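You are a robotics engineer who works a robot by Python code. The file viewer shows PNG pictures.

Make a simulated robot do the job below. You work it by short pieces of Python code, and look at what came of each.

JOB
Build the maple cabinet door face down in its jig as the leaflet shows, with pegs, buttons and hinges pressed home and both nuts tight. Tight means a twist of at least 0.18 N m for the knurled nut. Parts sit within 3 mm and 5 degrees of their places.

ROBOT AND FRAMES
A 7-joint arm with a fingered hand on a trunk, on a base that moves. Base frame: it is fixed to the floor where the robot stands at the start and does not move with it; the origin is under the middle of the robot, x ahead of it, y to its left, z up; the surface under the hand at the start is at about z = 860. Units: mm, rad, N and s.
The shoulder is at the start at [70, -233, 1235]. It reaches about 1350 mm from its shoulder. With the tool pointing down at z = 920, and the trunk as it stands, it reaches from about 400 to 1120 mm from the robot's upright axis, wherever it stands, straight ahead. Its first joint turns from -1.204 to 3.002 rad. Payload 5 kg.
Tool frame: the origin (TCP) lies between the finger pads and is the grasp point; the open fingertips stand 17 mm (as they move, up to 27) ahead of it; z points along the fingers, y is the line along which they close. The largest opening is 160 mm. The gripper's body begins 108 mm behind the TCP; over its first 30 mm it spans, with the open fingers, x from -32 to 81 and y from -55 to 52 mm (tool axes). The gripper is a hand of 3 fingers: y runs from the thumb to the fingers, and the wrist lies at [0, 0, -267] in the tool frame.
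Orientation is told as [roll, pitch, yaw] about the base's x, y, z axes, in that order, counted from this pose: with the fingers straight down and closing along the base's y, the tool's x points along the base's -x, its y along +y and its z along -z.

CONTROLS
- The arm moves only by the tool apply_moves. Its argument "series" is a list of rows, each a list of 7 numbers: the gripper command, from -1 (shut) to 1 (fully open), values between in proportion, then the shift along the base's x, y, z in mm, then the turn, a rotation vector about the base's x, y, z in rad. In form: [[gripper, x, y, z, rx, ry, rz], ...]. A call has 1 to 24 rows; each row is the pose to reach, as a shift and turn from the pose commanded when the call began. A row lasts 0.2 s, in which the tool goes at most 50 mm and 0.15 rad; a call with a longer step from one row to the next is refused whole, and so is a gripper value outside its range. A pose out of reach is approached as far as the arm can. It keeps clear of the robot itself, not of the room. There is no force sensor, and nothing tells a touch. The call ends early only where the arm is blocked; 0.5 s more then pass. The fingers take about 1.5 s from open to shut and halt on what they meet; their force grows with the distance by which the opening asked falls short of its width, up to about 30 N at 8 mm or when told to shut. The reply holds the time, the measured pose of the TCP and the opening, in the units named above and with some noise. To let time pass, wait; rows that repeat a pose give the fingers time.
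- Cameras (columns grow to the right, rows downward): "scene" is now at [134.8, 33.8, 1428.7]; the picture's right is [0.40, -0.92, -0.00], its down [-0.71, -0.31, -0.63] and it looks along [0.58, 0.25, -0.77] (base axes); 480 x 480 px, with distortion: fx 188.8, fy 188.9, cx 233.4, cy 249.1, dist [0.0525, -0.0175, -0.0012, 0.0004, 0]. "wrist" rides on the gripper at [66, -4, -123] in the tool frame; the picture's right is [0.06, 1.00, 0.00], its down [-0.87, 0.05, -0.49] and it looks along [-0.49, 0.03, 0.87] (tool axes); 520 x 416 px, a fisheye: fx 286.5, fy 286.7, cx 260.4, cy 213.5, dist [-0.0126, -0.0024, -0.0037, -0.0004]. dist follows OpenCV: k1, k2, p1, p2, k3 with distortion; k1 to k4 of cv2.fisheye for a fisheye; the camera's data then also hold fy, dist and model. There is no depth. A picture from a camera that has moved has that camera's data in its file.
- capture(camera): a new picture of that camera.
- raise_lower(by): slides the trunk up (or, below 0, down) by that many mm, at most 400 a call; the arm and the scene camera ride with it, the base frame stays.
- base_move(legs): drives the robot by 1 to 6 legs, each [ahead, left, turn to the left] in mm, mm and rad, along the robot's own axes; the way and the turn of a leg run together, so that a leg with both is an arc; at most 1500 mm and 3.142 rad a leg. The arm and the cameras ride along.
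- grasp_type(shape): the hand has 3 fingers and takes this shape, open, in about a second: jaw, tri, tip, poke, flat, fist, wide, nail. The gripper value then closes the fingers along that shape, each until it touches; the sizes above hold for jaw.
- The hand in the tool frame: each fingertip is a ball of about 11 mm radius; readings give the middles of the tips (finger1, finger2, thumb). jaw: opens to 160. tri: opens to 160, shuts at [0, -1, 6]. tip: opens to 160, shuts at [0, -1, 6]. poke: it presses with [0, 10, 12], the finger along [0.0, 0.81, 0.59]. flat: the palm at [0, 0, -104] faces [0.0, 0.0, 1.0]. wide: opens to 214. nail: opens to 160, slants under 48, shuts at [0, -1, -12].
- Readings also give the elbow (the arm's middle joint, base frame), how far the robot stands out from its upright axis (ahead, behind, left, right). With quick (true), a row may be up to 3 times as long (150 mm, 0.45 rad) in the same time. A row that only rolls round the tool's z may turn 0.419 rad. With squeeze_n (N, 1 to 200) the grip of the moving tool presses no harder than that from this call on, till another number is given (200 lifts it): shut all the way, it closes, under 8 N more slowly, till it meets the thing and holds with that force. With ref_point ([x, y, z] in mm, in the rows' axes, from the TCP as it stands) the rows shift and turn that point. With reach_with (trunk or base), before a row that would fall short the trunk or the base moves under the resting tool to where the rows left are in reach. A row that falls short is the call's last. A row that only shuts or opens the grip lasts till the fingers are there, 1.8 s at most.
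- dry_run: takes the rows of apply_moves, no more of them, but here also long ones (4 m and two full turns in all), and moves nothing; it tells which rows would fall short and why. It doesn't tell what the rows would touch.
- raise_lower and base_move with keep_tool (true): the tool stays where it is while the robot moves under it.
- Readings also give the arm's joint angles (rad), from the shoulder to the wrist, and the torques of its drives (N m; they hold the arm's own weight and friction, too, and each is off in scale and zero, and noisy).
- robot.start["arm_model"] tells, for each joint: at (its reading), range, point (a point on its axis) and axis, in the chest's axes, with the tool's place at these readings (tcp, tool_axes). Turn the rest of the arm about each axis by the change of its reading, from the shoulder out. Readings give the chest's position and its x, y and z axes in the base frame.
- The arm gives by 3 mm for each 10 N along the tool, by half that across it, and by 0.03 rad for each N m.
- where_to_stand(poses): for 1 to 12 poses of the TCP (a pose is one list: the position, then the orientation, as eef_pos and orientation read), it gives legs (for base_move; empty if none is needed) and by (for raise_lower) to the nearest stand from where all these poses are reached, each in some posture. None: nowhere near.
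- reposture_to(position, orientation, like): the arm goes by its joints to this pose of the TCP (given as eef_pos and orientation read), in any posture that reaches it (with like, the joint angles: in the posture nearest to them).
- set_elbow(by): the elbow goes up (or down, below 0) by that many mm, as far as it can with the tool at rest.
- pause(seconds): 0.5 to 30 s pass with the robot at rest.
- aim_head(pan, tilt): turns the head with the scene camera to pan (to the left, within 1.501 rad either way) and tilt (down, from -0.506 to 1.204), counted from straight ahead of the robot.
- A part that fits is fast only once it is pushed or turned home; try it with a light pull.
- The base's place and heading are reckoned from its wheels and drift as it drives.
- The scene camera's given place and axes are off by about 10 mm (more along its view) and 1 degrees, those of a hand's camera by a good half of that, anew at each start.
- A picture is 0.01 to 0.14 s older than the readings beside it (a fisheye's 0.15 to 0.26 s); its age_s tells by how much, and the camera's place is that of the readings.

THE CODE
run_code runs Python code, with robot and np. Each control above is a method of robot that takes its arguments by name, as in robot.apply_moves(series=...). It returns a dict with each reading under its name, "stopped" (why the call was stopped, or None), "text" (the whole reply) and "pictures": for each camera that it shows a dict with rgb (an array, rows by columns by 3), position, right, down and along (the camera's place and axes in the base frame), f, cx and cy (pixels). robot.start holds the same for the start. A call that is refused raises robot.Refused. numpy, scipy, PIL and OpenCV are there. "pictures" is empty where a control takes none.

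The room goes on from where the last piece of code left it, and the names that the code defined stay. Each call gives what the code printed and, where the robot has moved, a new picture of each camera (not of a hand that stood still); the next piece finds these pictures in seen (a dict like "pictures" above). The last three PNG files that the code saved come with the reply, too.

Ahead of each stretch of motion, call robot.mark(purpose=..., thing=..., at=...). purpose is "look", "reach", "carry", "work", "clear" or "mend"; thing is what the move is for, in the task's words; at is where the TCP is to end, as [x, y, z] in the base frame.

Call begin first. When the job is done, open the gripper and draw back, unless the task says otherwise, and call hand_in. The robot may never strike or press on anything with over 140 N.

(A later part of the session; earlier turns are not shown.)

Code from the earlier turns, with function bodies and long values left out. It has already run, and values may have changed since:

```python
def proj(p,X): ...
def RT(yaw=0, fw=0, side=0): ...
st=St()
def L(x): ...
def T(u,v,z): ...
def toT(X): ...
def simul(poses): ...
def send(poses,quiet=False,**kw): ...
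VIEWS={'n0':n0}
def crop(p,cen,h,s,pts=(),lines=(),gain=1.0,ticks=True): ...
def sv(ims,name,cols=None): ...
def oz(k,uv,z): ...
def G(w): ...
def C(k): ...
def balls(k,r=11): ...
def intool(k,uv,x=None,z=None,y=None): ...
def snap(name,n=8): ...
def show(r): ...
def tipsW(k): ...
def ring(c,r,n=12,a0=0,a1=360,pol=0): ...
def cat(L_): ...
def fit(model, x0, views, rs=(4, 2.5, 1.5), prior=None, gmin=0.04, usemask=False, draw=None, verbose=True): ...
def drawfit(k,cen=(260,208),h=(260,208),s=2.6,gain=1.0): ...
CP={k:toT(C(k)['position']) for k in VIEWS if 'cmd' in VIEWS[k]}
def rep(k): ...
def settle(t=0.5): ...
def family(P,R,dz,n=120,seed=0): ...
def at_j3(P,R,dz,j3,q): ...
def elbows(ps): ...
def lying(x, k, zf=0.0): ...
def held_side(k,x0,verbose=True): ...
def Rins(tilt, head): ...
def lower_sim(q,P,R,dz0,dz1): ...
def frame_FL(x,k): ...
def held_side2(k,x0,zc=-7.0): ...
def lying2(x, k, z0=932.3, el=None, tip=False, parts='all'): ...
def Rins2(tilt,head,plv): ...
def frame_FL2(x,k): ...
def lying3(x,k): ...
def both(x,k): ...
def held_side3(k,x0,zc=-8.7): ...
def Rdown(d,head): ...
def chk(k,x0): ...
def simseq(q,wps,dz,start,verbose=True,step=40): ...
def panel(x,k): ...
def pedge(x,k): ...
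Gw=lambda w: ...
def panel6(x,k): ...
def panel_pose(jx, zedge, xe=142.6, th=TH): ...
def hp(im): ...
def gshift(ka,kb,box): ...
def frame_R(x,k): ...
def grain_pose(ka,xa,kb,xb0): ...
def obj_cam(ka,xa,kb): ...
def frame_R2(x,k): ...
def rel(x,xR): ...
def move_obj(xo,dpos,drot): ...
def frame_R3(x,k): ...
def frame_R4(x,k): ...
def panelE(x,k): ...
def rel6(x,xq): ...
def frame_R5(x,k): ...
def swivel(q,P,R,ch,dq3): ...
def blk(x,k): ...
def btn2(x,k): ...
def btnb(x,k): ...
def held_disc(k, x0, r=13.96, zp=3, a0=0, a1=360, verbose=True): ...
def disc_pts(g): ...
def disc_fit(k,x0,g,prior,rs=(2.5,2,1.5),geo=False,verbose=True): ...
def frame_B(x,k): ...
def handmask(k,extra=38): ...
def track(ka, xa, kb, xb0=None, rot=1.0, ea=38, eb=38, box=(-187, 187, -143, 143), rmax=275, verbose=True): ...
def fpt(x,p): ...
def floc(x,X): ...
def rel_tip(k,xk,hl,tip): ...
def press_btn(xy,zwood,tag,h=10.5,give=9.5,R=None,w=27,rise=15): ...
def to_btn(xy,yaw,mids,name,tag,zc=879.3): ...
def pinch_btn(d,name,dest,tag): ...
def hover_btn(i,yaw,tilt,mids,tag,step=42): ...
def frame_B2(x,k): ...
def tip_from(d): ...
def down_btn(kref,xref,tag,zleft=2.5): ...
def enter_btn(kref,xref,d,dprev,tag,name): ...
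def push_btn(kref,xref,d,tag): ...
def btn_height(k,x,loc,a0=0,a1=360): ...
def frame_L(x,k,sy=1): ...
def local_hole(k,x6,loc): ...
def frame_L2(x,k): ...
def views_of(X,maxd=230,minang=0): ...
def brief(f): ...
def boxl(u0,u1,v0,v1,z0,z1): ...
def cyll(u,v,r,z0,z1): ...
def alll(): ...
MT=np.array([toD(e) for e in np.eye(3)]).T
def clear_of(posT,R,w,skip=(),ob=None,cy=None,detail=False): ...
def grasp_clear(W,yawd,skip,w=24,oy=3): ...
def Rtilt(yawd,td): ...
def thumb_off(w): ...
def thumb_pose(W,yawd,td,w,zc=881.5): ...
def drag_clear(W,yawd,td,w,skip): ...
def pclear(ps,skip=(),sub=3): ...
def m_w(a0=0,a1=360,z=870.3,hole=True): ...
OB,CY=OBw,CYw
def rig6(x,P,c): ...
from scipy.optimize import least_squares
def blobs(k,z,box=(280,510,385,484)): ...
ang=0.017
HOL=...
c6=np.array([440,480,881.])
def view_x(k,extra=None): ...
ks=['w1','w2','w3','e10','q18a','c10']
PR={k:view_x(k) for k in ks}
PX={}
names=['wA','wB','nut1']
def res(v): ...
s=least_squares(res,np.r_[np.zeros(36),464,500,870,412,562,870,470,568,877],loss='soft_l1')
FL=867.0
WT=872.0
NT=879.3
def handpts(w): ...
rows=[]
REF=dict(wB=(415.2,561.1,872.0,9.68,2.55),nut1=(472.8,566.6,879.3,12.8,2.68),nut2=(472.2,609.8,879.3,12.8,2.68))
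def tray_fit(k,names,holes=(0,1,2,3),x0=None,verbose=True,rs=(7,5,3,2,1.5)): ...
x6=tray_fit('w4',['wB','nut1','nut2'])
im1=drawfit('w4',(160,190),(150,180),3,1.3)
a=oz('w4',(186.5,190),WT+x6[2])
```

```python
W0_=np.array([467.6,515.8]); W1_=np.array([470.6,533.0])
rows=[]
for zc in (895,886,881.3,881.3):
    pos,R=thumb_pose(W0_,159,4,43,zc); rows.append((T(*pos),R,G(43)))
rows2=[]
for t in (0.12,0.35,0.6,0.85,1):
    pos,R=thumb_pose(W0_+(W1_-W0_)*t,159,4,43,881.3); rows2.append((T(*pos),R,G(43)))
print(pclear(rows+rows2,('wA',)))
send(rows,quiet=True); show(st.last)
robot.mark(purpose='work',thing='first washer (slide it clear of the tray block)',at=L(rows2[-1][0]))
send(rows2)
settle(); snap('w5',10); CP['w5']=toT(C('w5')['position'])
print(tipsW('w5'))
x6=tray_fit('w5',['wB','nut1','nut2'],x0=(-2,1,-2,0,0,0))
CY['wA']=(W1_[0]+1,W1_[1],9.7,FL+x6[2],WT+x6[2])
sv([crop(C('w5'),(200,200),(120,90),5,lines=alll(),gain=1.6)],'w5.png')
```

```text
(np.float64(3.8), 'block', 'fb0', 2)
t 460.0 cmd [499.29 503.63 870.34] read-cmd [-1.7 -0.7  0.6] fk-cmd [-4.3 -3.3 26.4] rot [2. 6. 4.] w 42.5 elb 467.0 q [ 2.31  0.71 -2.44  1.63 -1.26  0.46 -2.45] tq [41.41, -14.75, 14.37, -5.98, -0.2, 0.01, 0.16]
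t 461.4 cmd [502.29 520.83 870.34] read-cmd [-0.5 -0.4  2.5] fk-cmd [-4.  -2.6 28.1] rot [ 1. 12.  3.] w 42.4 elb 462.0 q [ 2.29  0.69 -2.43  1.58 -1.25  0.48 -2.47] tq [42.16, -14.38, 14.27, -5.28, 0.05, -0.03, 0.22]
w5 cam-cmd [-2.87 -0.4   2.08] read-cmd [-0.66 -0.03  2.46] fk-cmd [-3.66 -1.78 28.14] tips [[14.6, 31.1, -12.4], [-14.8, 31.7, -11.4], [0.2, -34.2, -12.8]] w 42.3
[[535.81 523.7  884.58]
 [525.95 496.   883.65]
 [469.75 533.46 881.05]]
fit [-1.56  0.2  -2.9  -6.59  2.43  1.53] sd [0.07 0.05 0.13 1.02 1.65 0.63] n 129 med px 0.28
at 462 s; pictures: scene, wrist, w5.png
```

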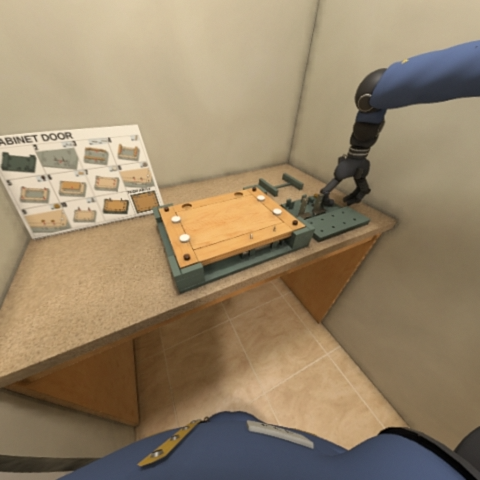

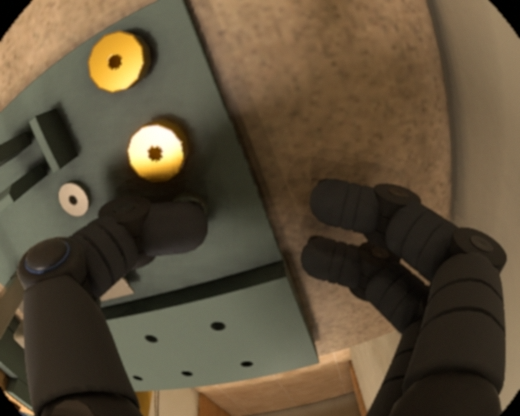

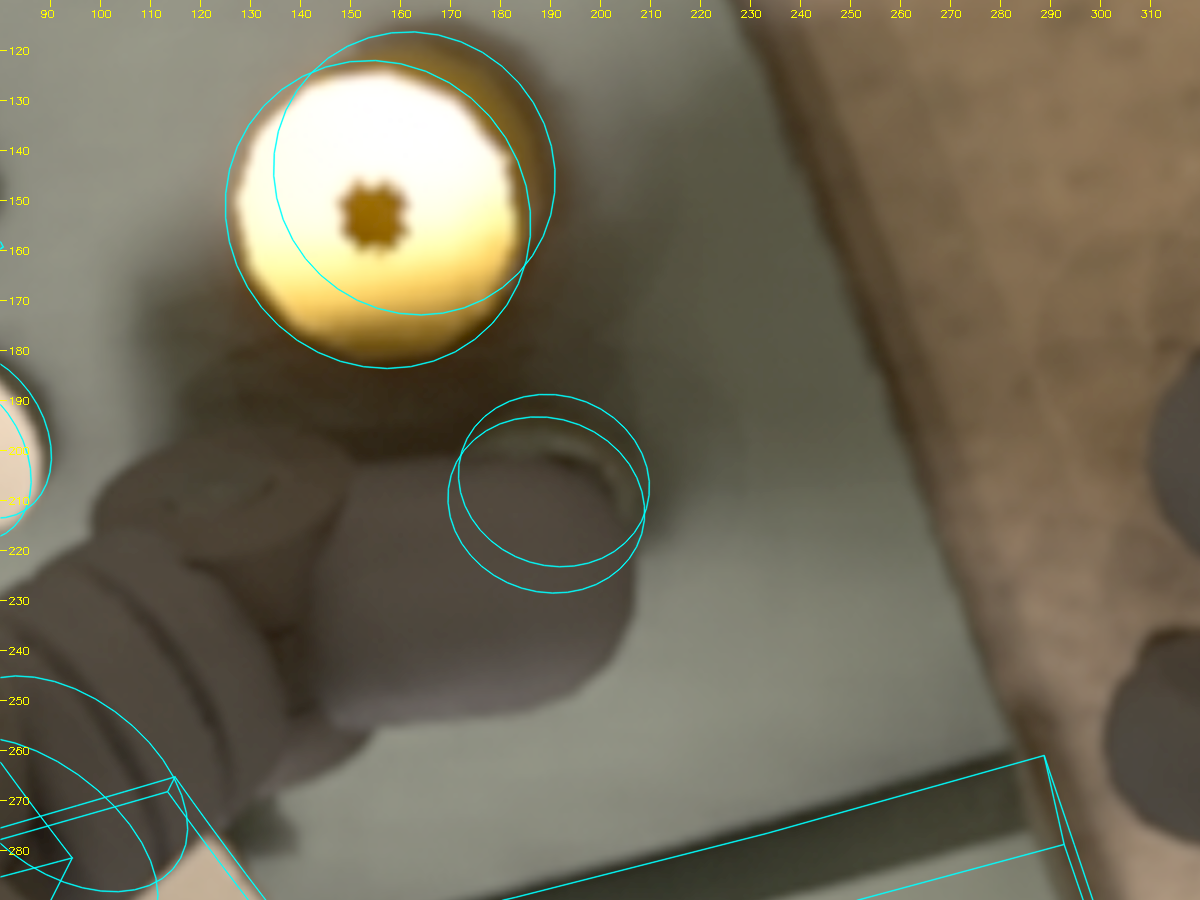

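```python
WAp=np.array([470.6,532.5])
Rg=RT(np.radians(160))
def gpos(W,R,z,oy=3.0): return np.array([W[0],W[1],z])-(MT@R@np.array([0,oy,0]))*[1,1,0]
pg=gpos(WAp,Rg,873.5)
p0=toT(st.p)
rows=[(T(p0[0],p0[1],p0[2]+7),st.R,G(42)),
      (T(*(p0*0.6+pg*0.4+[0,0,9])),Rtilt(159.5,2.5),G(34)),
      (T(*(p0*0.15+pg*0.85+[0,0,6])),Rtilt(160,1),G(26)),
      (T(*(pg+[0,0,1.5])),Rg,G(24)),(T(*pg),Rg,G(24))]
CY['wA']=(WAp[0],WAp[1],9.7,FL,WT)
print(pclear(rows,('wA',)),pclear(rows[1:]),grasp_clear(WAp+[1.5,0],160,('wA',)))
robot.mark(purpose='reach',thing='first washer',at=L(T(*gpos(WAp,Rg,865.3))))
send(rows)
settle(); snap('w6',10); CP['w6']=toT(C('w6')['position'])
print(tipsW('w6'))
x6=tray_fit('w6',['nut1','nut2'],x0=(-2,1,-1,0,0,0))
sv([crop(C('w6'),(240,200),(140,100),4.5,lines=alll(),gain=1.6)],'w6.png')
```

```text
(np.float64(8.4), 'nut1', 'th0', 0) (np.float64(1.4), 'wA', 'th0', 0) (np.float64(2.0855898436543416), 'wB', 'th0')
t 464.1 cmd [467.78 533.53 873.5 ] read-cmd [-1.8  0.5 -0.4] fk-cmd [-4.1 -2.9 25.3] rot [ 4. -1.  2.] w 23.4 elb 466.0 q [ 2.27  0.69 -2.38  1.61 -1.23  0.5  -2.43] tq [46.81, -14.67, 17.19, -6.8, -0.03, 0.14, 0.2]
w6 cam-cmd [-3.15  0.19  0.48] read-cmd [-1.76  0.55 -0.1 ] fk-cmd [-5.32 -2.48 25.49] tips [[15.1, 22.8, -12.0], [-14.9, 21.4, -12.8], [0.4, -23.7, -13.5]] w 23.4
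[[494.34 539.96 885.54]
 [482.85 512.21 886.25]
 [445.61 541.91 887.01]]
fit [-0.41 -0.13 -0.3  -6.52  1.02  0.96] sd [0.05 0.05 0.11 1.19 2.04 0.53] n 102 med px 0.25
at 465 s; pictures: scene, wrist, w6.png
```

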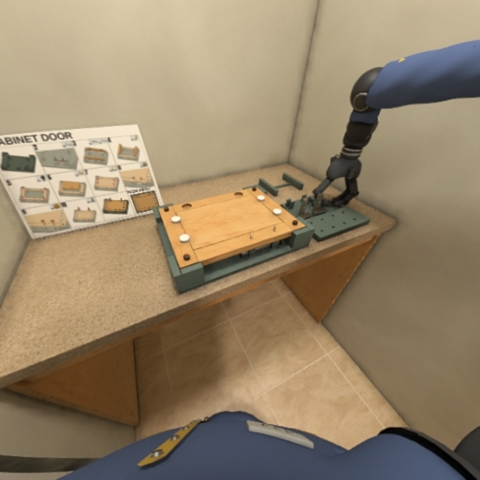

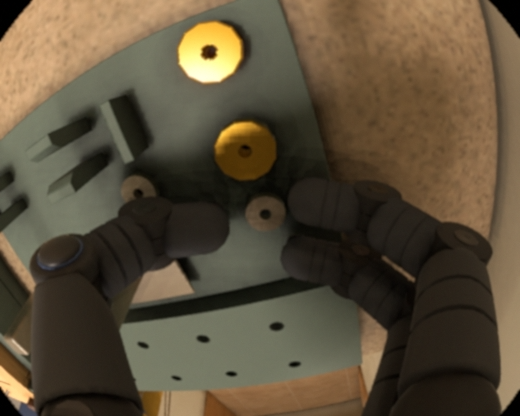

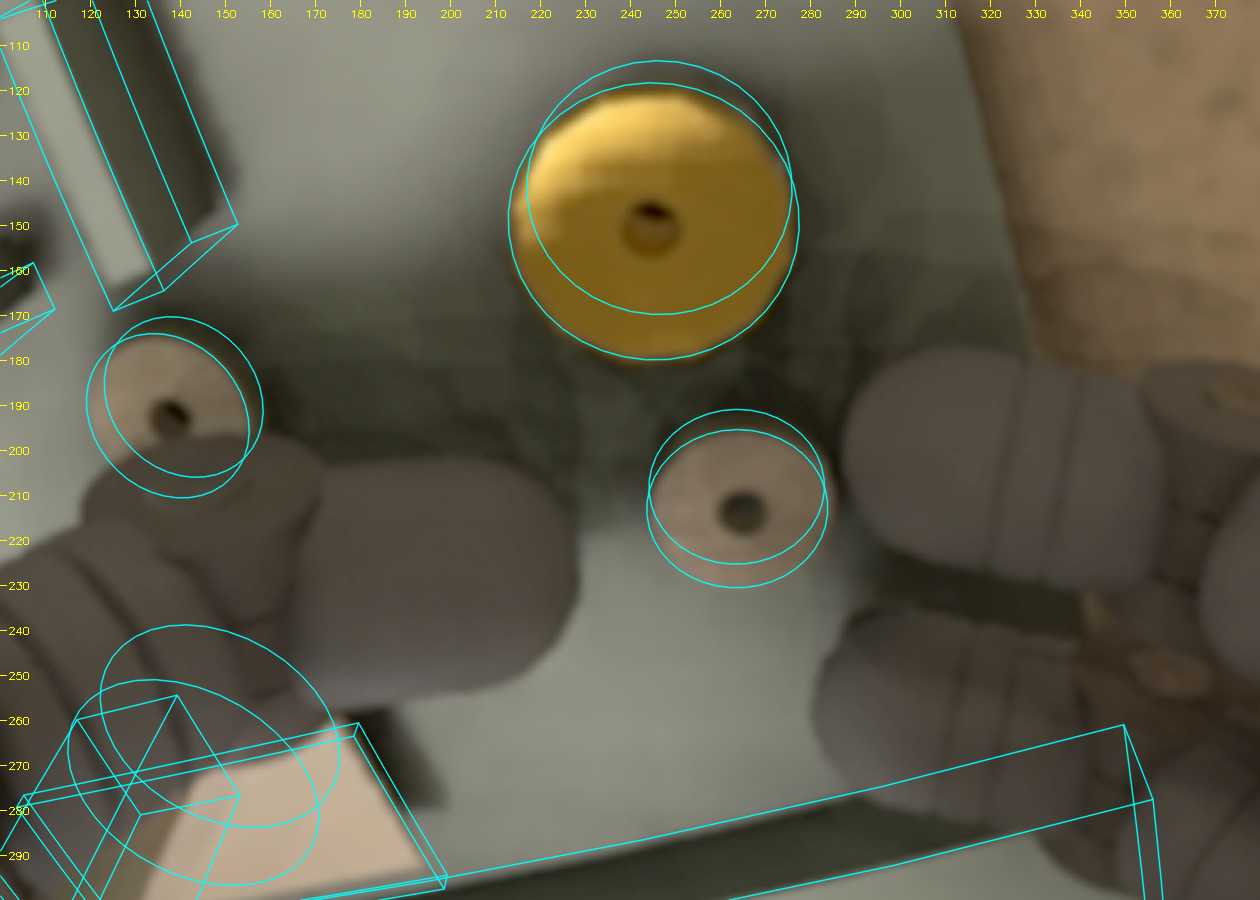

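```python
a=oz('w6',(265,213.5),WT+x6[2])
xA=fit(m_w(z=WT+x6[2]),[a[0],a[1],9.7,2.6],['w6'],rs=(3,2,1.5))
pg=gpos(xA[:2],Rg,864.6,oy=3.2)
print(pg,toT(st.p))
send([(T(*(pg+[0,0,3])),Rg,G(24)),(T(*pg),Rg,G(24))],quiet=True); show(st.last)
send([(T(*pg),Rg,-1.0)],squeeze_n=6)
settle(); snap('w7',10); CP['w7']=toT(C('w7')['position'])
sv([crop(C('w7'),(255,220),(70,55),9,gain=2.0)],'w7.png')
```

```text
fit [471.04 531.99   9.63   2.7 ] sd [0.04 0.04 0.04 0.05] n 41 med px 0.11
[468.04 533.09 864.6 ] [467.78 533.53 873.5 ]
t 465.4 cmd [468.04 533.09 864.6 ] read-cmd [-1.8  0.7  2.6] fk-cmd [-4.4 -2.6 26.9] rot [ 4. -1.  2.] w 23.8 elb 465.0 q [ 2.27  0.7  -2.38  1.61 -1.23  0.49 -2.43] tq [44.12, -13.69, 15.69, -6.42, -0.09, 0.21, 0.16]
t 466.1 cmd [468.04 533.09 864.6 ] read-cmd [-1.7  0.8  2.2] fk-cmd [-5.5 -2.5 26.4] rot [ 4. -1.  2.] w 13.9 elb 465.0 q [ 2.27  0.7  -2.38  1.61 -1.23  0.49 -2.43] tq [44.94, -13.78, 16.16, -6.06, 0.04, 0.04, 0.21]
w7 cam-cmd [-3.15  0.48  2.  ] read-cmd [-3.09  0.95  2.1 ] fk-cmd [-5.09 -1.81 27.67] tips [[14.7, 10.5, -10.4], [-15.8, 11.8, -11.0], [0.2, -14.8, -13.4]] w 3.1
at 467 s; pictures: scene, wrist, w7.png
```

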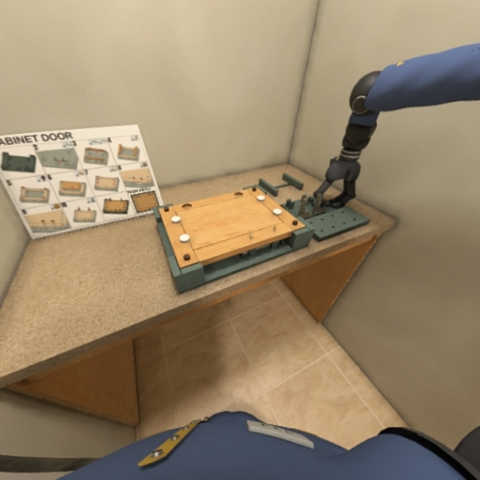

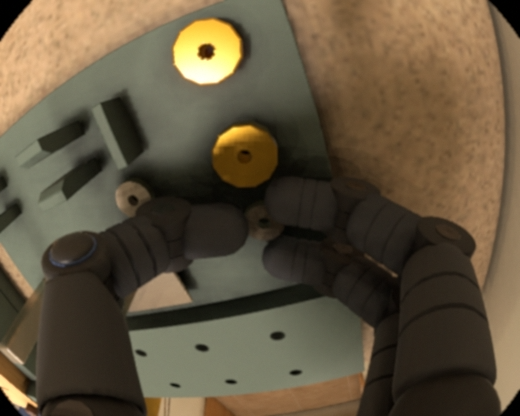

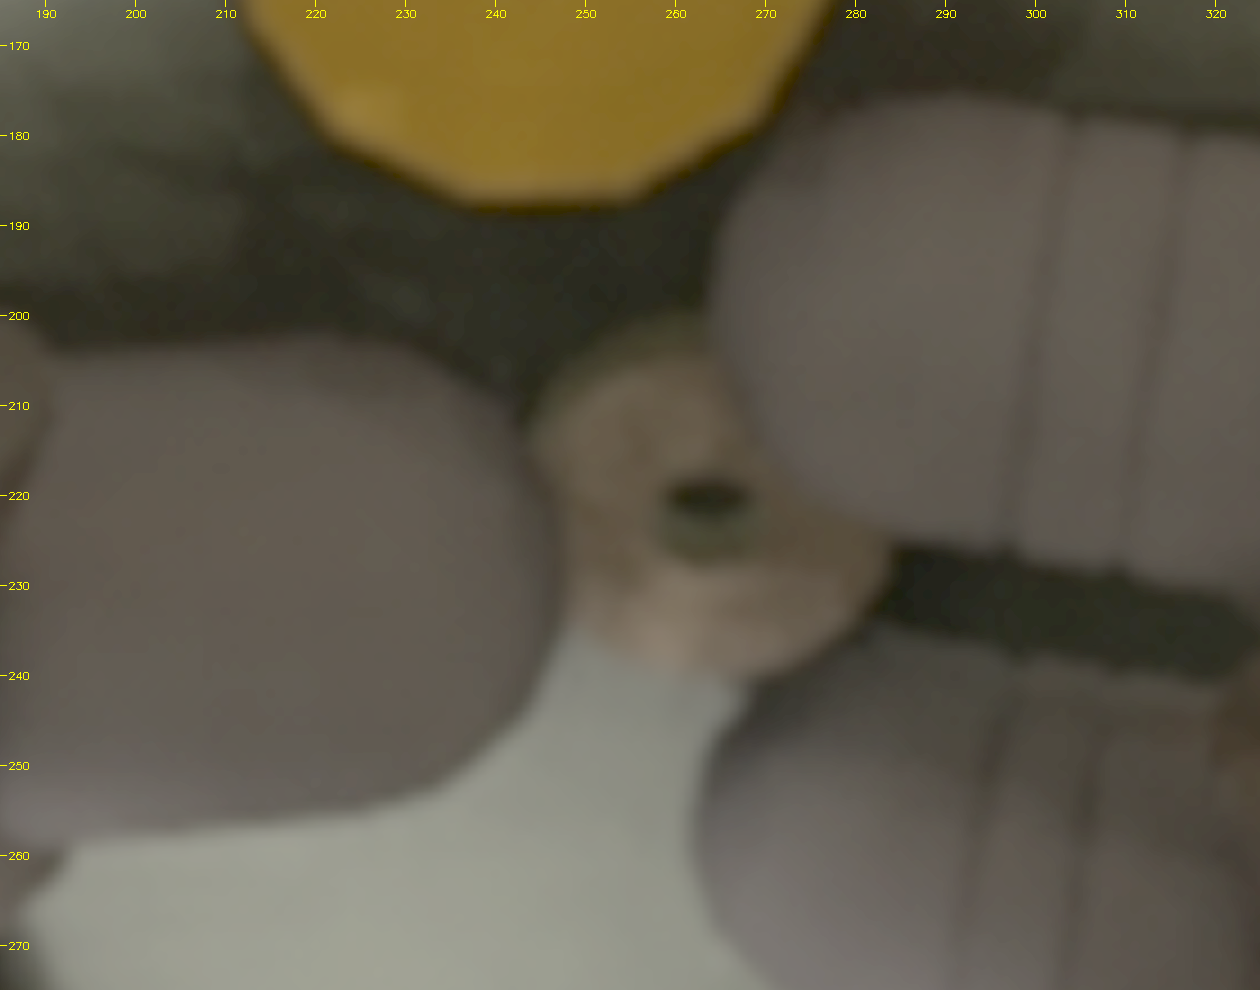

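```python
robot.mark(purpose='carry',thing='first washer',at=L(T(121,421.7,935)))
send([(T(*(pg+[0,0,z])),Rg,-1.0) for z in (4,10,18)])
settle(); snap('w8',12); CP['w8']=toT(C('w8')['position'])
sv([crop(C('w8'),(255,215),(70,55),9,gain=2.0)],'w8.png')
```

```text
t 467.7 cmd [468.04 533.09 882.6 ] read-cmd [-1.8  1.6  0.2] fk-cmd [-4.6 -2.9 25.8] rot [ 4. -1.  2.] w 0.0 elb 464.0 q [ 2.28  0.69 -2.38  1.6  -1.25  0.51 -2.44] tq [46.7, -14.45, 17.29, -7.05, -0.07, 0.23, 0.18]
w8 cam-cmd [-3.45  0.54 -0.37] read-cmd [-1.72  1.52  0.1 ] fk-cmd [-4.62 -2.89 25.81] tips [[14.8, 4.0, -11.9], [-14.6, 5.9, -13.0], [0.5, -8.3, -13.2]] w 0.0
at 468 s; pictures: scene, wrist, w8.png
```

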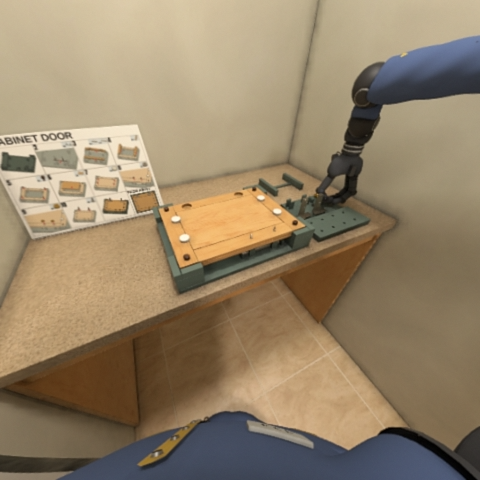

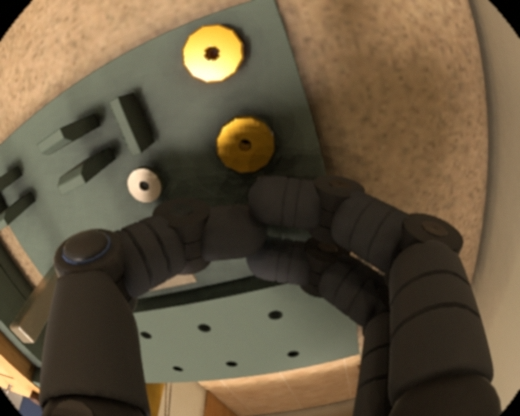

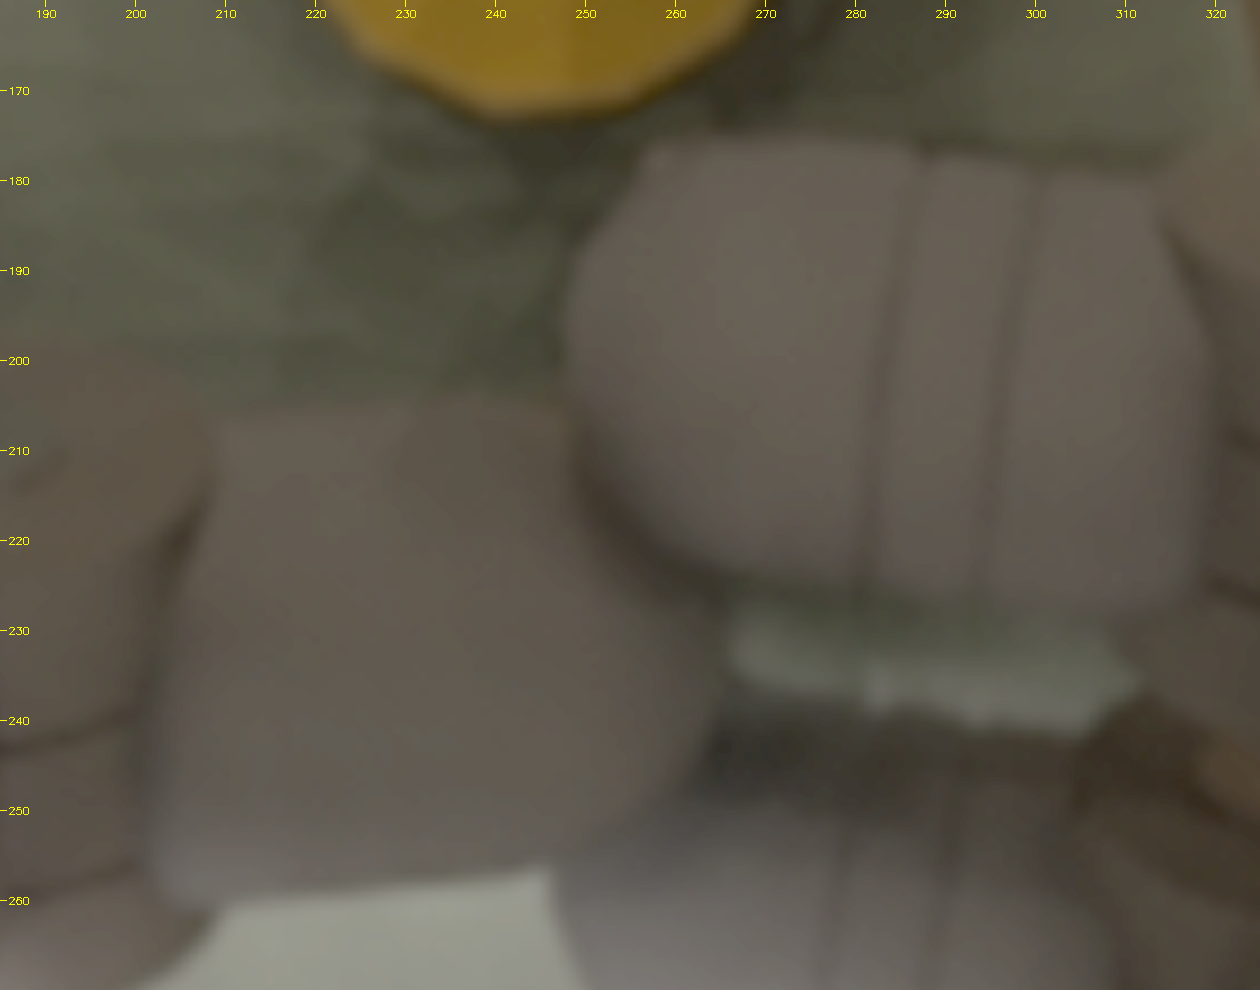

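```python
x7=tray_fit('w7',['nut1','nut2'],x0=(-0.4,0,-2,0,0,0))
for k in ('w7',):
    zt=WT+x7[2]
    print('hole',oz(k,(263.5,223),zt),'rim pts',[oz(k,p,zt).round(1) for p in ((244.5,214),(252,234.5),(264,240.5),(277,236),(283.5,227),(257,205))])
CY['wB']=(415.0,561.1,9.7,FL,WT); CY['nut1']=(472.5,566.6,13,FL,NT); CY['nut2']=(472,609.8,13,FL,NT)
def diag_clear(W,yawd,ox,wo=22,wc=8,z=866):
    R=RT(np.radians(yawd)); pos=np.array([W[0],W[1],z])-(MT@R@np.array([ox,0,0]))
    return min(clear_of(pos,R,wo,('wA',)),clear_of(pos,R,wc,('wA',)))
for ox in (7.5,-7.5):
    for y in list(range(-40,50,10))+list(range(140,200,5)):
        c=diag_clear((471,532),y,ox)
        if c[0]>-4: print(ox,y,round(c[0],1),c[1:])
for ox in (7.5,-7.5):
    res=[]
    for u in range(440,492,3):
        for v in range(510,552,2):
            for y in list(range(-40,50,10))+list(range(140,200,5)):
                c=diag_clear((u,v),y,ox)
                if c[0]>3: res.append((round(c[0],1),u,v,y,c[1],c[2]))
    print(ox,sorted(res,reverse=True)[:12])
    print(sorted(res,key=lambda r:np.hypot(r[1]-471,r[2]-532))[:6])
```

```text
fit [-0.05 -0.76 -2.05 -6.67  2.07  0.55] sd [0.04 0.05 0.1  1.07 1.95 0.52] n 102 med px 0.26
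hole [470.34 530.98 869.95] rim pts [array([463.4, 538.1, 869.9]), array([463.3, 526.4, 869.9]), array([467.8, 521.5, 869.9]), array([474.5, 522.2, 869.9]), array([478.7, 526.2, 869.9]), array([470.2, 540.8, 869.9])]
7.5 145 -3.8 ('block', 'fb0')
7.5 150 -2.6 ('block', 'fb0')
7.5 155 -0.9 ('block', 'fb0')
7.5 160 0.9 ('arm2', 'th2')
-7.5 -40 -3.7 ('nut1', 'fb0')
-7.5 -30 -3.2 ('arm2', 'fa2')
-7.5 30 -2.6 ('block', 'fa0')
-7.5 145 -3.1 ('nut1', 'th0')
-7.5 150 -1.5 ('nut1', 'th0')
-7.5 155 -0.1 ('nut1', 'th0')
-7.5 160 1.3 ('nut1', 'th0')
-7.5 165 1.2 ('nut1', 'fa0')
-7.5 170 -1.1 ('nut1', 'fa0')
-7.5 175 -3.4 ('nut1', 'fa0')
7.5 [(np.float64(10.2), 491, 526, 195, 'block', 'th0'), (np.float64(9.5), 491, 528, 195, 'arm2', 'th1'), (np.float64(8.5), 488, 526, 195, 'arm2', 'th1'), (np.float64(8.4), 491, 530, 195, 'arm2', 'th1'), (np.float64(8.3), 491, 524, 195, 'block', 'th0'), (np.float64(8.3), 491, 512, 0, 'nut1', 'fb0'), (np.float64(8.3), 488, 524, 195, 'block', 'th0'), (np.float64(7.9), 485, 524, 195, 'plate2', 'th1'), (np.float64(7.6), 488, 512, 0, 'arm2', 'fb1'), (np.float64(7.4), 491, 536, 165, 'nut1', 'th0'), (np.float64(7.4), 491, 532, 195, 'arm2', 'th1'), (np.float64(7.3), 491, 522, 190, 'block', 'fb0')]
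[(np.float64(3.1), 473, 534, 160, 'block', 'fb0'), (np.float64(4.2), 470, 536, 160, 'arm2', 'th2'), (np.float64(4.9), 473, 536, 160, 'block', 'fb0'), (np.float64(3.2), 476, 534, 160, 'block', 'fb0'), (np.float64(3.2), 467, 536, 160, 'arm2', 'th2'), (np.float64(3.5), 470, 538, 160, 'wB', 'th0')]
-7.5 [(np.float64(8.8), 491, 510, 195, 'block', 'th0'), (np.float64(8.4), 491, 518, 165, 'arm2', 'th1'), (np.float64(7.9), 491, 526, 0, 'block', 'fa0'), (np.float64(7.8), 491, 520, 165, 'nut1', 'th0'), (np.float64(7.5), 491, 512, 195, 'arm2', 'th1'), (np.float64(7.5), 488, 526, 0, 'arm2', 'fb1'), (np.float64(7.4), 491, 524, -10, 'nut1', 'fb0'), (np.float64(7.4), 488, 528, 0, 'nut1', 'fb0'), (np.float64(7.3), 491, 528, 0, 'nut1', 'fb0'), (np.float64(7.3), 491, 522, -10, 'block', 'fa0'), (np.float64(7.2), 491, 516, 165, 'block', 'fb0'), (np.float64(7.1), 488, 520, 165, 'arm2', 'th1')]
[(np.float64(3.3), 470, 530, 160, 'wB', 'th0'), (np.float64(3.6), 473, 530, 165, 'nut1', 'th0'), (np.float64(3.9), 470, 528, 155, 'wB', 'th0'), (np.float64(3.8), 470, 528, 160, 'wB', 'th0'), (np.float64(3.4), 470, 528, 165, 'nut1', 'fa0'), (np.float64(4.0), 473, 528, 160, 'nut1', 'th0')]
at 468 s; pictures: none, as the robot has not moved
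```

```python
Rg=RT(np.radians(162))
def dpos(W,R,z,ox=-7.5,oy=-0.5): return np.array([W[0],W[1],z])-(MT@R@np.array([ox,oy,0]))*[1,1,0]
pg=dpos((470.4,531.5),Rg,876)
p0=toT(st.p)
rows=[(T(*(p0*0.5+pg*0.5+[0,0,2])),RT(np.radians(161)),G(20)),(T(*(pg+[0,0,3])),Rg,G(22)),(T(*pg),Rg,G(22))]
print(pclear(rows,('wA',)))
robot.mark(purpose='mend',thing='first washer (three-tip grip did not lift it)',at=L(T(pg[0],pg[1],868.5)))
send(rows,squeeze_n=200)
settle(); snap('w9',10); CP['w9']=toT(C('w9')['position'])
x6=tray_fit('w9',['nut1','nut2'],x0=(-0.5,0,-0.5,-6,0,0))
sv([crop(C('w9'),(240,210),(140,100),4.5,lines=alll(),gain=1.6)],'w9.png')
```

```text
(np.float64(7.7), 'nut1', 'th0', 2)
t 469.7 cmd [473.19 538.48 876.  ] read-cmd [-0.9  0.1 -0.5] fk-cmd [-5.2 -3.1 26.2] rot [-0.  3. -0.] w 20.1 elb 458.0 q [ 2.28  0.68 -2.4   1.59 -1.23  0.52 -2.48] tq [47.81, -13.59, 17.09, -7.11, 0.0, 0.1, 0.23]
w9 cam-cmd [-3.58 -0.51  0.36] read-cmd [-0.88  0.15 -0.5 ] fk-cmd [-5.16 -3.13 26.15] tips [[15.3, 20.8, -11.6], [-14.6, 21.3, -10.7], [0.0, -23.1, -13.4]] w 20.1
fit [-0.35  0.22 -0.49 -7.97  3.77 -1.26] sd [0.05 0.05 0.11 1.14 2.02 0.53] n 100 med px 0.22
at 470 s; pictures: scene, wrist, w9.png
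```

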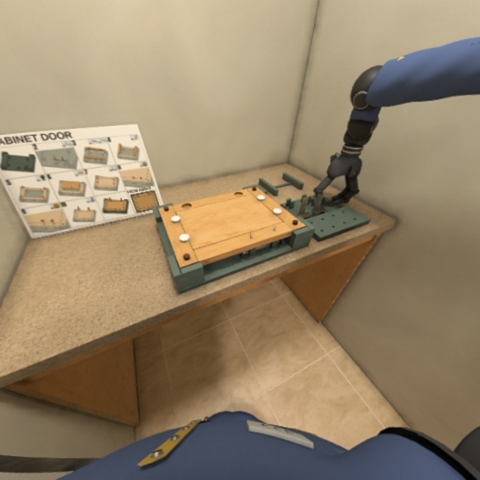

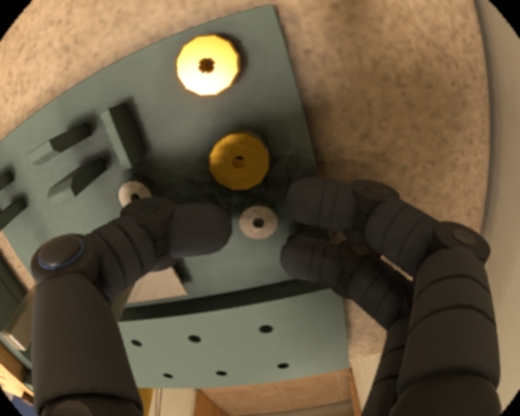

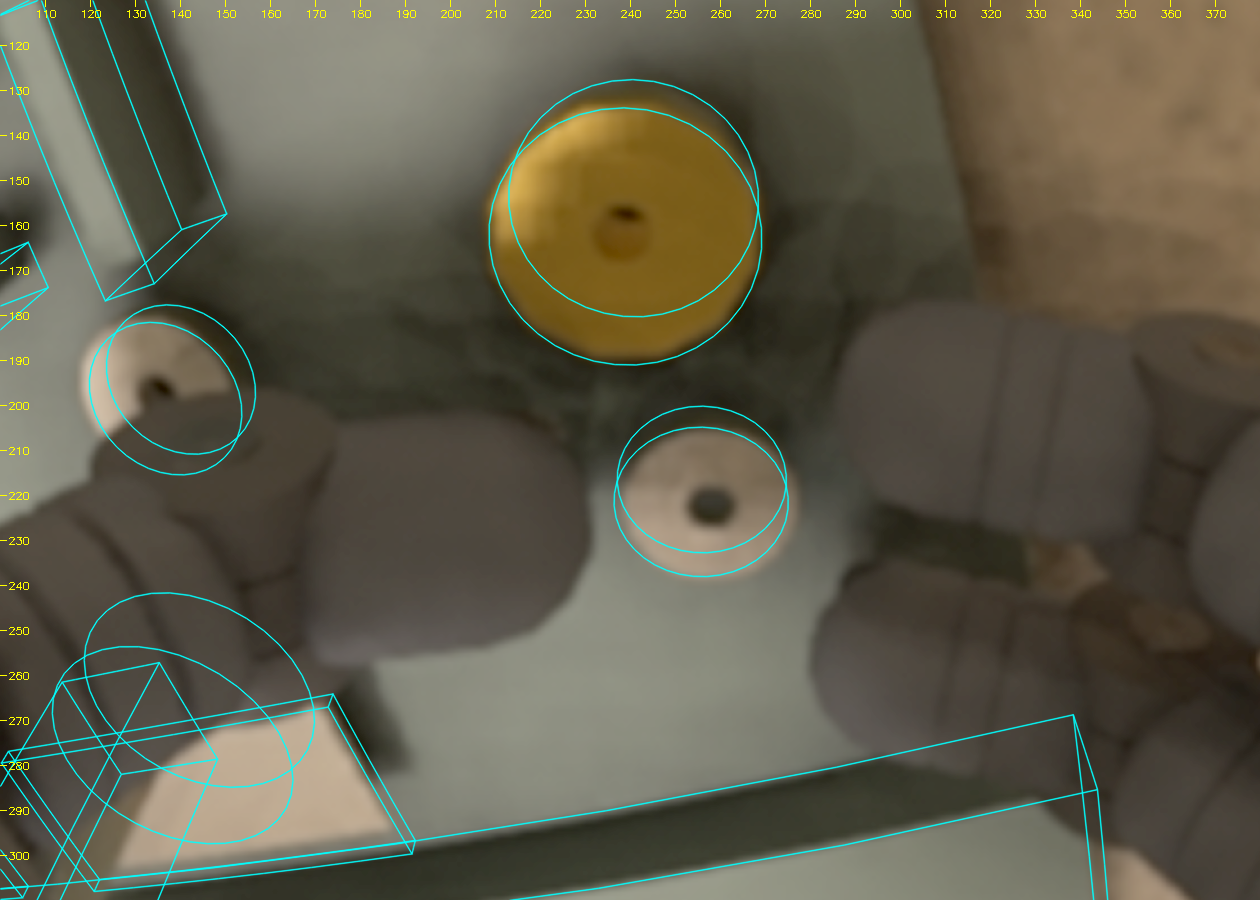

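```python
a=oz('w9',(258,222),WT+x6[2])
xA=fit(m_w(z=WT+x6[2]),[a[0],a[1],9.7,2.6],['w9'],rs=(3,2,1.5))
sv([crop(C('w9'),(295,210),(25,40),14,gain=3.2),crop(C('w1'),(305,210),(25,40),14,gain=3.0),crop(C('w4'),(315,210),(25,40),14,gain=3.0)],'nails.png')
print(VIEWS['w9']['read']['fingertips'],VIEWS['w1']['read']['fingertips'],VIEWS['w4']['read']['fingertips'])
```

```text
fit [471.5  531.61   9.65   2.68] sd [0.04 0.04 0.03 0.05] n 42 med px 0.09
[[15.3, 20.8, -11.6], [-14.6, 21.3, -10.7], [0.0, -23.1, -13.4]] [[15.4, 27.4, -11.3], [-14.5, 27.1, -11.3], [0.0, -28.6, -13.3]] [[14.6, 31.1, -12.4], [-14.8, 31.7, -11.4], [0.1, -34.0, -12.7]]
at 470 s; pictures: none, as the robot has not moved
```

View /workdir/runs/start0/nails.png

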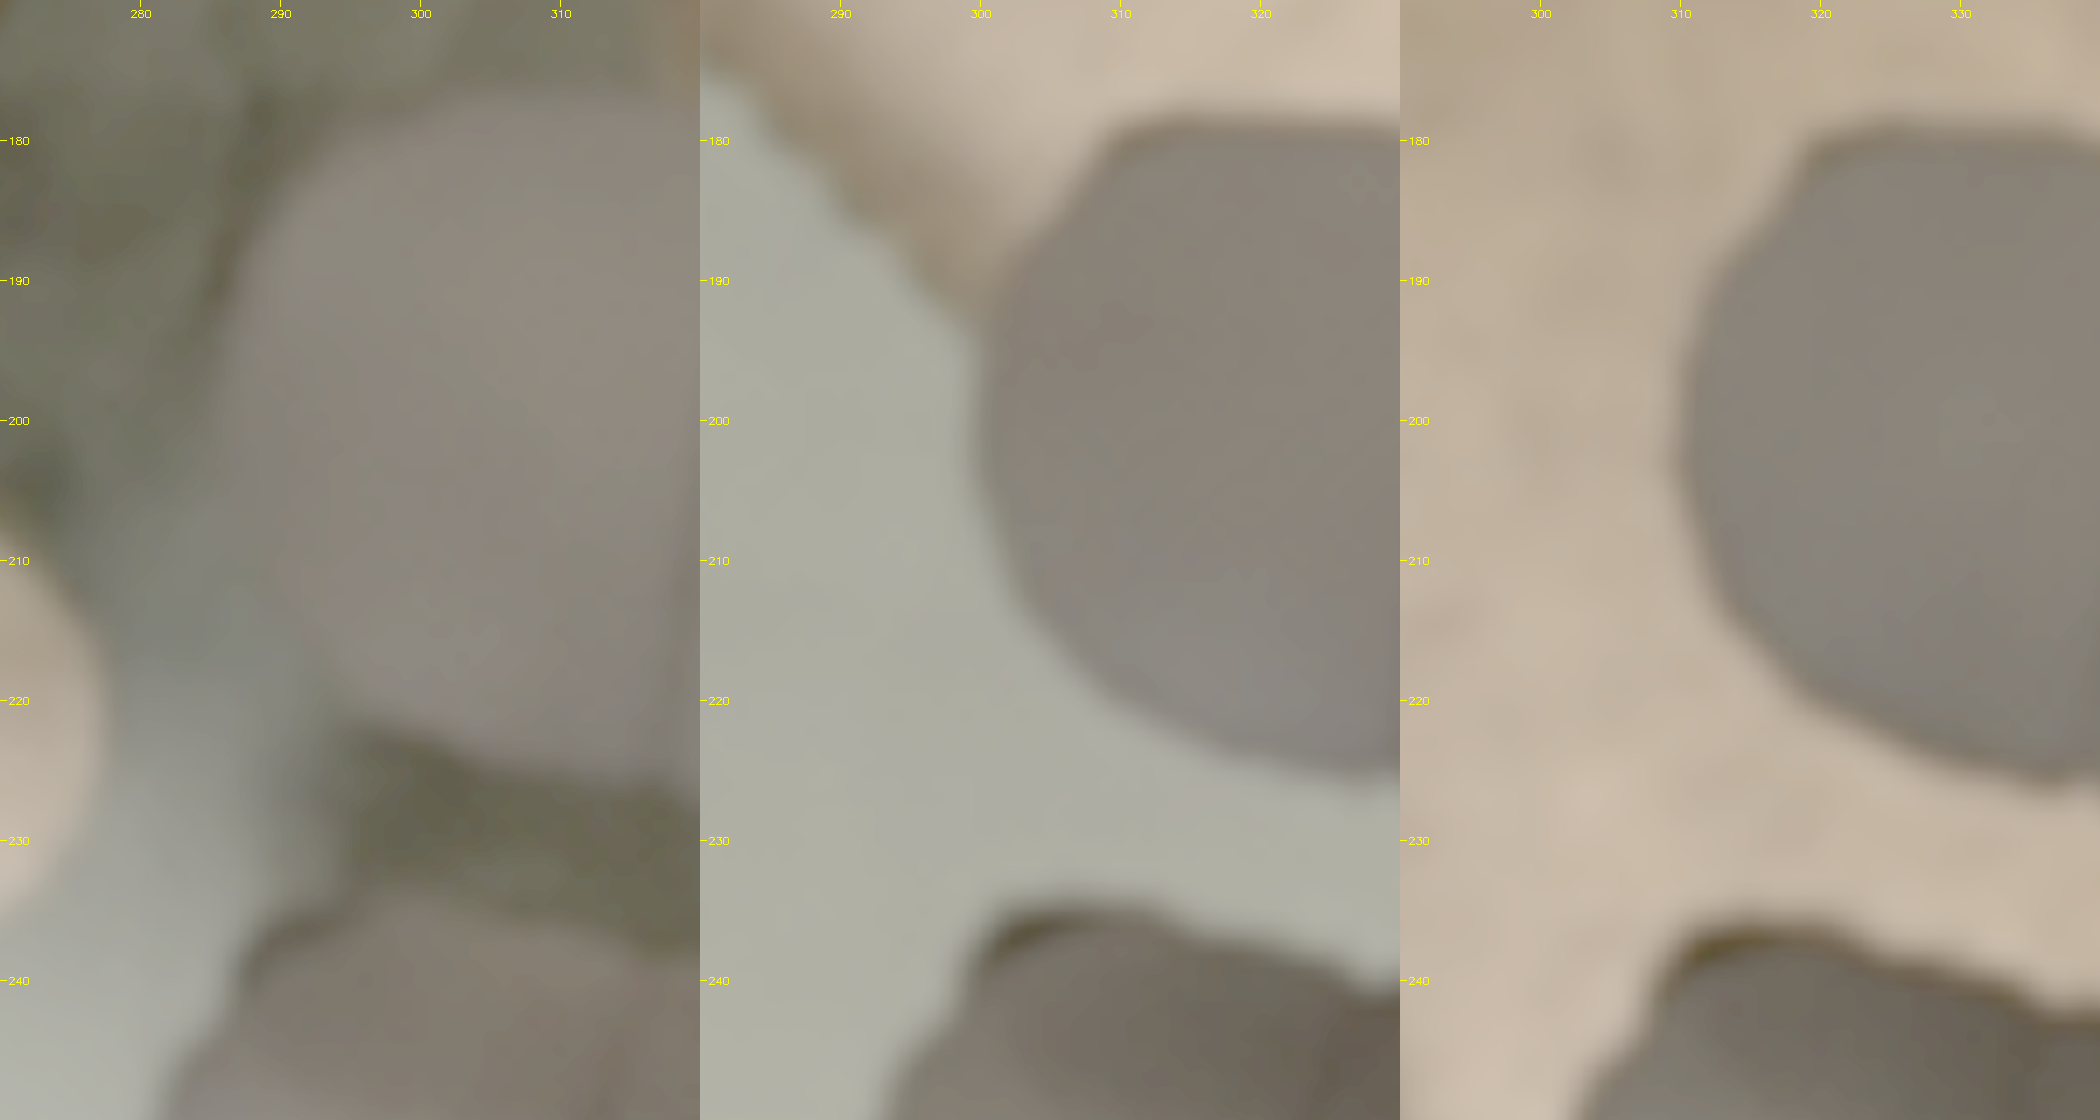

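```python
for k,pa,pb in (('w1',(309.3,179.5),(300.3,236)),('w4',(319,180.3),(309.5,237.2))):
    ft=np.array(VIEWS[k]['read']['fingertips'])
    for h in (2,3,4,5,6,7,8):
        print(k,h,(intool(k,pa,x=ft[0,0]+h)-ft[0]).round(1),(intool(k,pb,x=ft[1,0]+h)-ft[1]).round(1))
ft=np.array(VIEWS['w1']['read']['fingertips'])
for h in (3,4,5,6,7,8): print(h,(intool('w1',(212.5,202.5),x=h)-ft[2]).round(1))
sv([crop(C('w1'),(260,220),(75,55),8,gain=2.0,lines=balls('w1',11))],'balls.png')
```

```text
w1 2 [ 2.  -3.8 16.7] [ 2.  -4.6 13.4]
w1 3 [ 3.  -4.3 14.2] [ 3.  -4.9 11.9]
w1 4 [ 4.  -4.9 11.7] [ 4.  -5.2 10.4]
w1 5 [ 5.  -5.4  9.3] [ 5.  -5.5  8.9]
w1 6 [ 6.  -5.9  6.8] [ 6.  -5.8  7.4]
w1 7 [ 7.  -6.4  4.3] [ 7.  -6.2  5.9]
w1 8 [ 8.  -7.   1.9] [ 8.  -6.5  4.4]
w4 2 [ 2.  -2.3 19.6] [ 2.  -4.4 13.2]
w4 3 [ 3.  -2.9 17.1] [ 3.  -4.7 11.7]
w4 4 [ 4.  -3.6 14.6] [ 4.  -5.1 10.2]
w4 5 [ 5.  -4.2 12.2] [ 5.  -5.5  8.7]
w4 6 [ 6.  -4.8  9.7] [ 6.  -5.9  7.2]
w4 7 [ 7.  -5.4  7.2] [ 7.  -6.2  5.7]
w4 8 [ 8.  -6.   4.8] [ 8.  -6.6  4.2]
3 [ 3.   6.4 18. ]
4 [ 4.   6.7 16.1]
5 [ 5.   7.  14.2]
6 [ 6.   7.3 12.3]
7 [ 7.   7.6 10.4]
8 [8.  7.9 8.5]
at 470 s; pictures: balls.png
```

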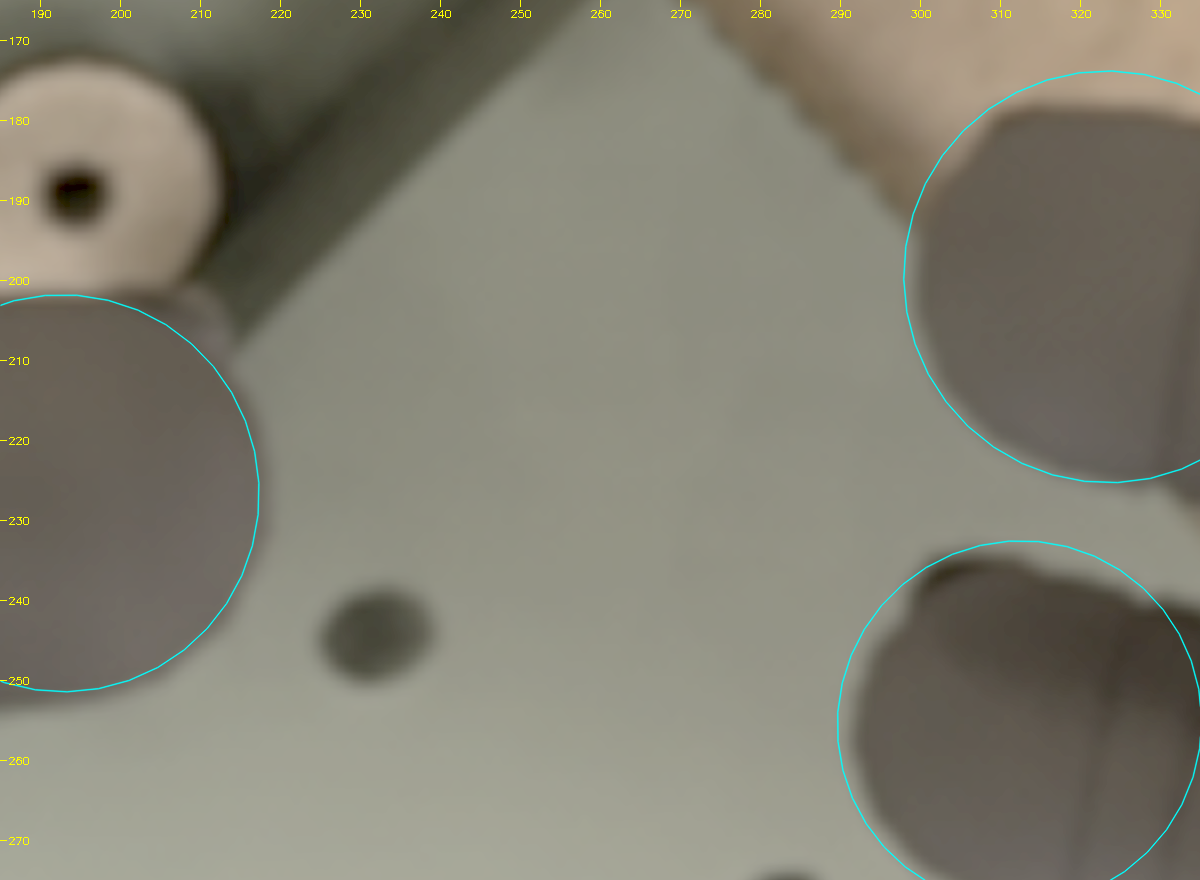

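```python
pg=dpos(xA[:2],Rg,866.3,ox=-8.0,oy=0.3)
print(pg,pclear([(T(*pg),Rg,G(22)),(T(*pg),Rg,G(6))],('wA',)))
send([(T(*(pg+[0,0,3])),Rg,G(22)),(T(*pg),Rg,G(21))],quiet=True); show(st.last)
send([(T(*pg),Rg,G(3))]*3,squeeze_n=9)
settle(); snap('w10',10); CP['w10']=toT(C('w10')['position'])
x6=tray_fit('w10',['nut1','nut2'],x0=(-0.5,0,-1.5,-6,0,0))
sv([crop(C('w10'),(255,225),(70,55),9,gain=2.0)],'w10.png')
```

```text
[473.69 539.31 866.3 ] (np.float64(1.4), 'nut1', 'th0', 1)
t 471.1 cmd [473.69 539.31 866.3 ] read-cmd [-3.1 -1.   1.2] fk-cmd [-4.2 -3.3 28.1] rot [-0.  3. -0.] w 20.6 elb 462.0 q [ 2.27  0.68 -2.4   1.59 -1.22  0.51 -2.48] tq [47.33, -14.39, 16.53, -7.25, 0.09, 0.24, 0.17]
t 472.6 cmd [473.69 539.31 866.3 ] read-cmd [-3.1 -1.   1.2] fk-cmd [-4.2 -3.3 28.1] rot [-0.  3. -0.] w 6.3 elb 462.0 q [ 2.27  0.68 -2.4   1.59 -1.22  0.51 -2.48] tq [47.25, -14.11, 16.75, -7.19, -0.18, 0.12, 0.16]
w10 cam-cmd [-2.58  0.5   1.2 ] read-cmd [-3.19 -0.99  1.4 ] fk-cmd [-4.24 -3.26 28.09] tips [[15.3, 7.0, -12.7], [-15.3, 15.0, -10.4], [0.2, -16.8, -12.9]] w 5.0
fit [ -1.42   0.52  -2.01 -10.55   0.19   7.03] sd [0.07 0.08 0.19 1.57 2.17 0.58] n 90 med px 0.33
at 473 s; pictures: scene, wrist, w10.png
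```

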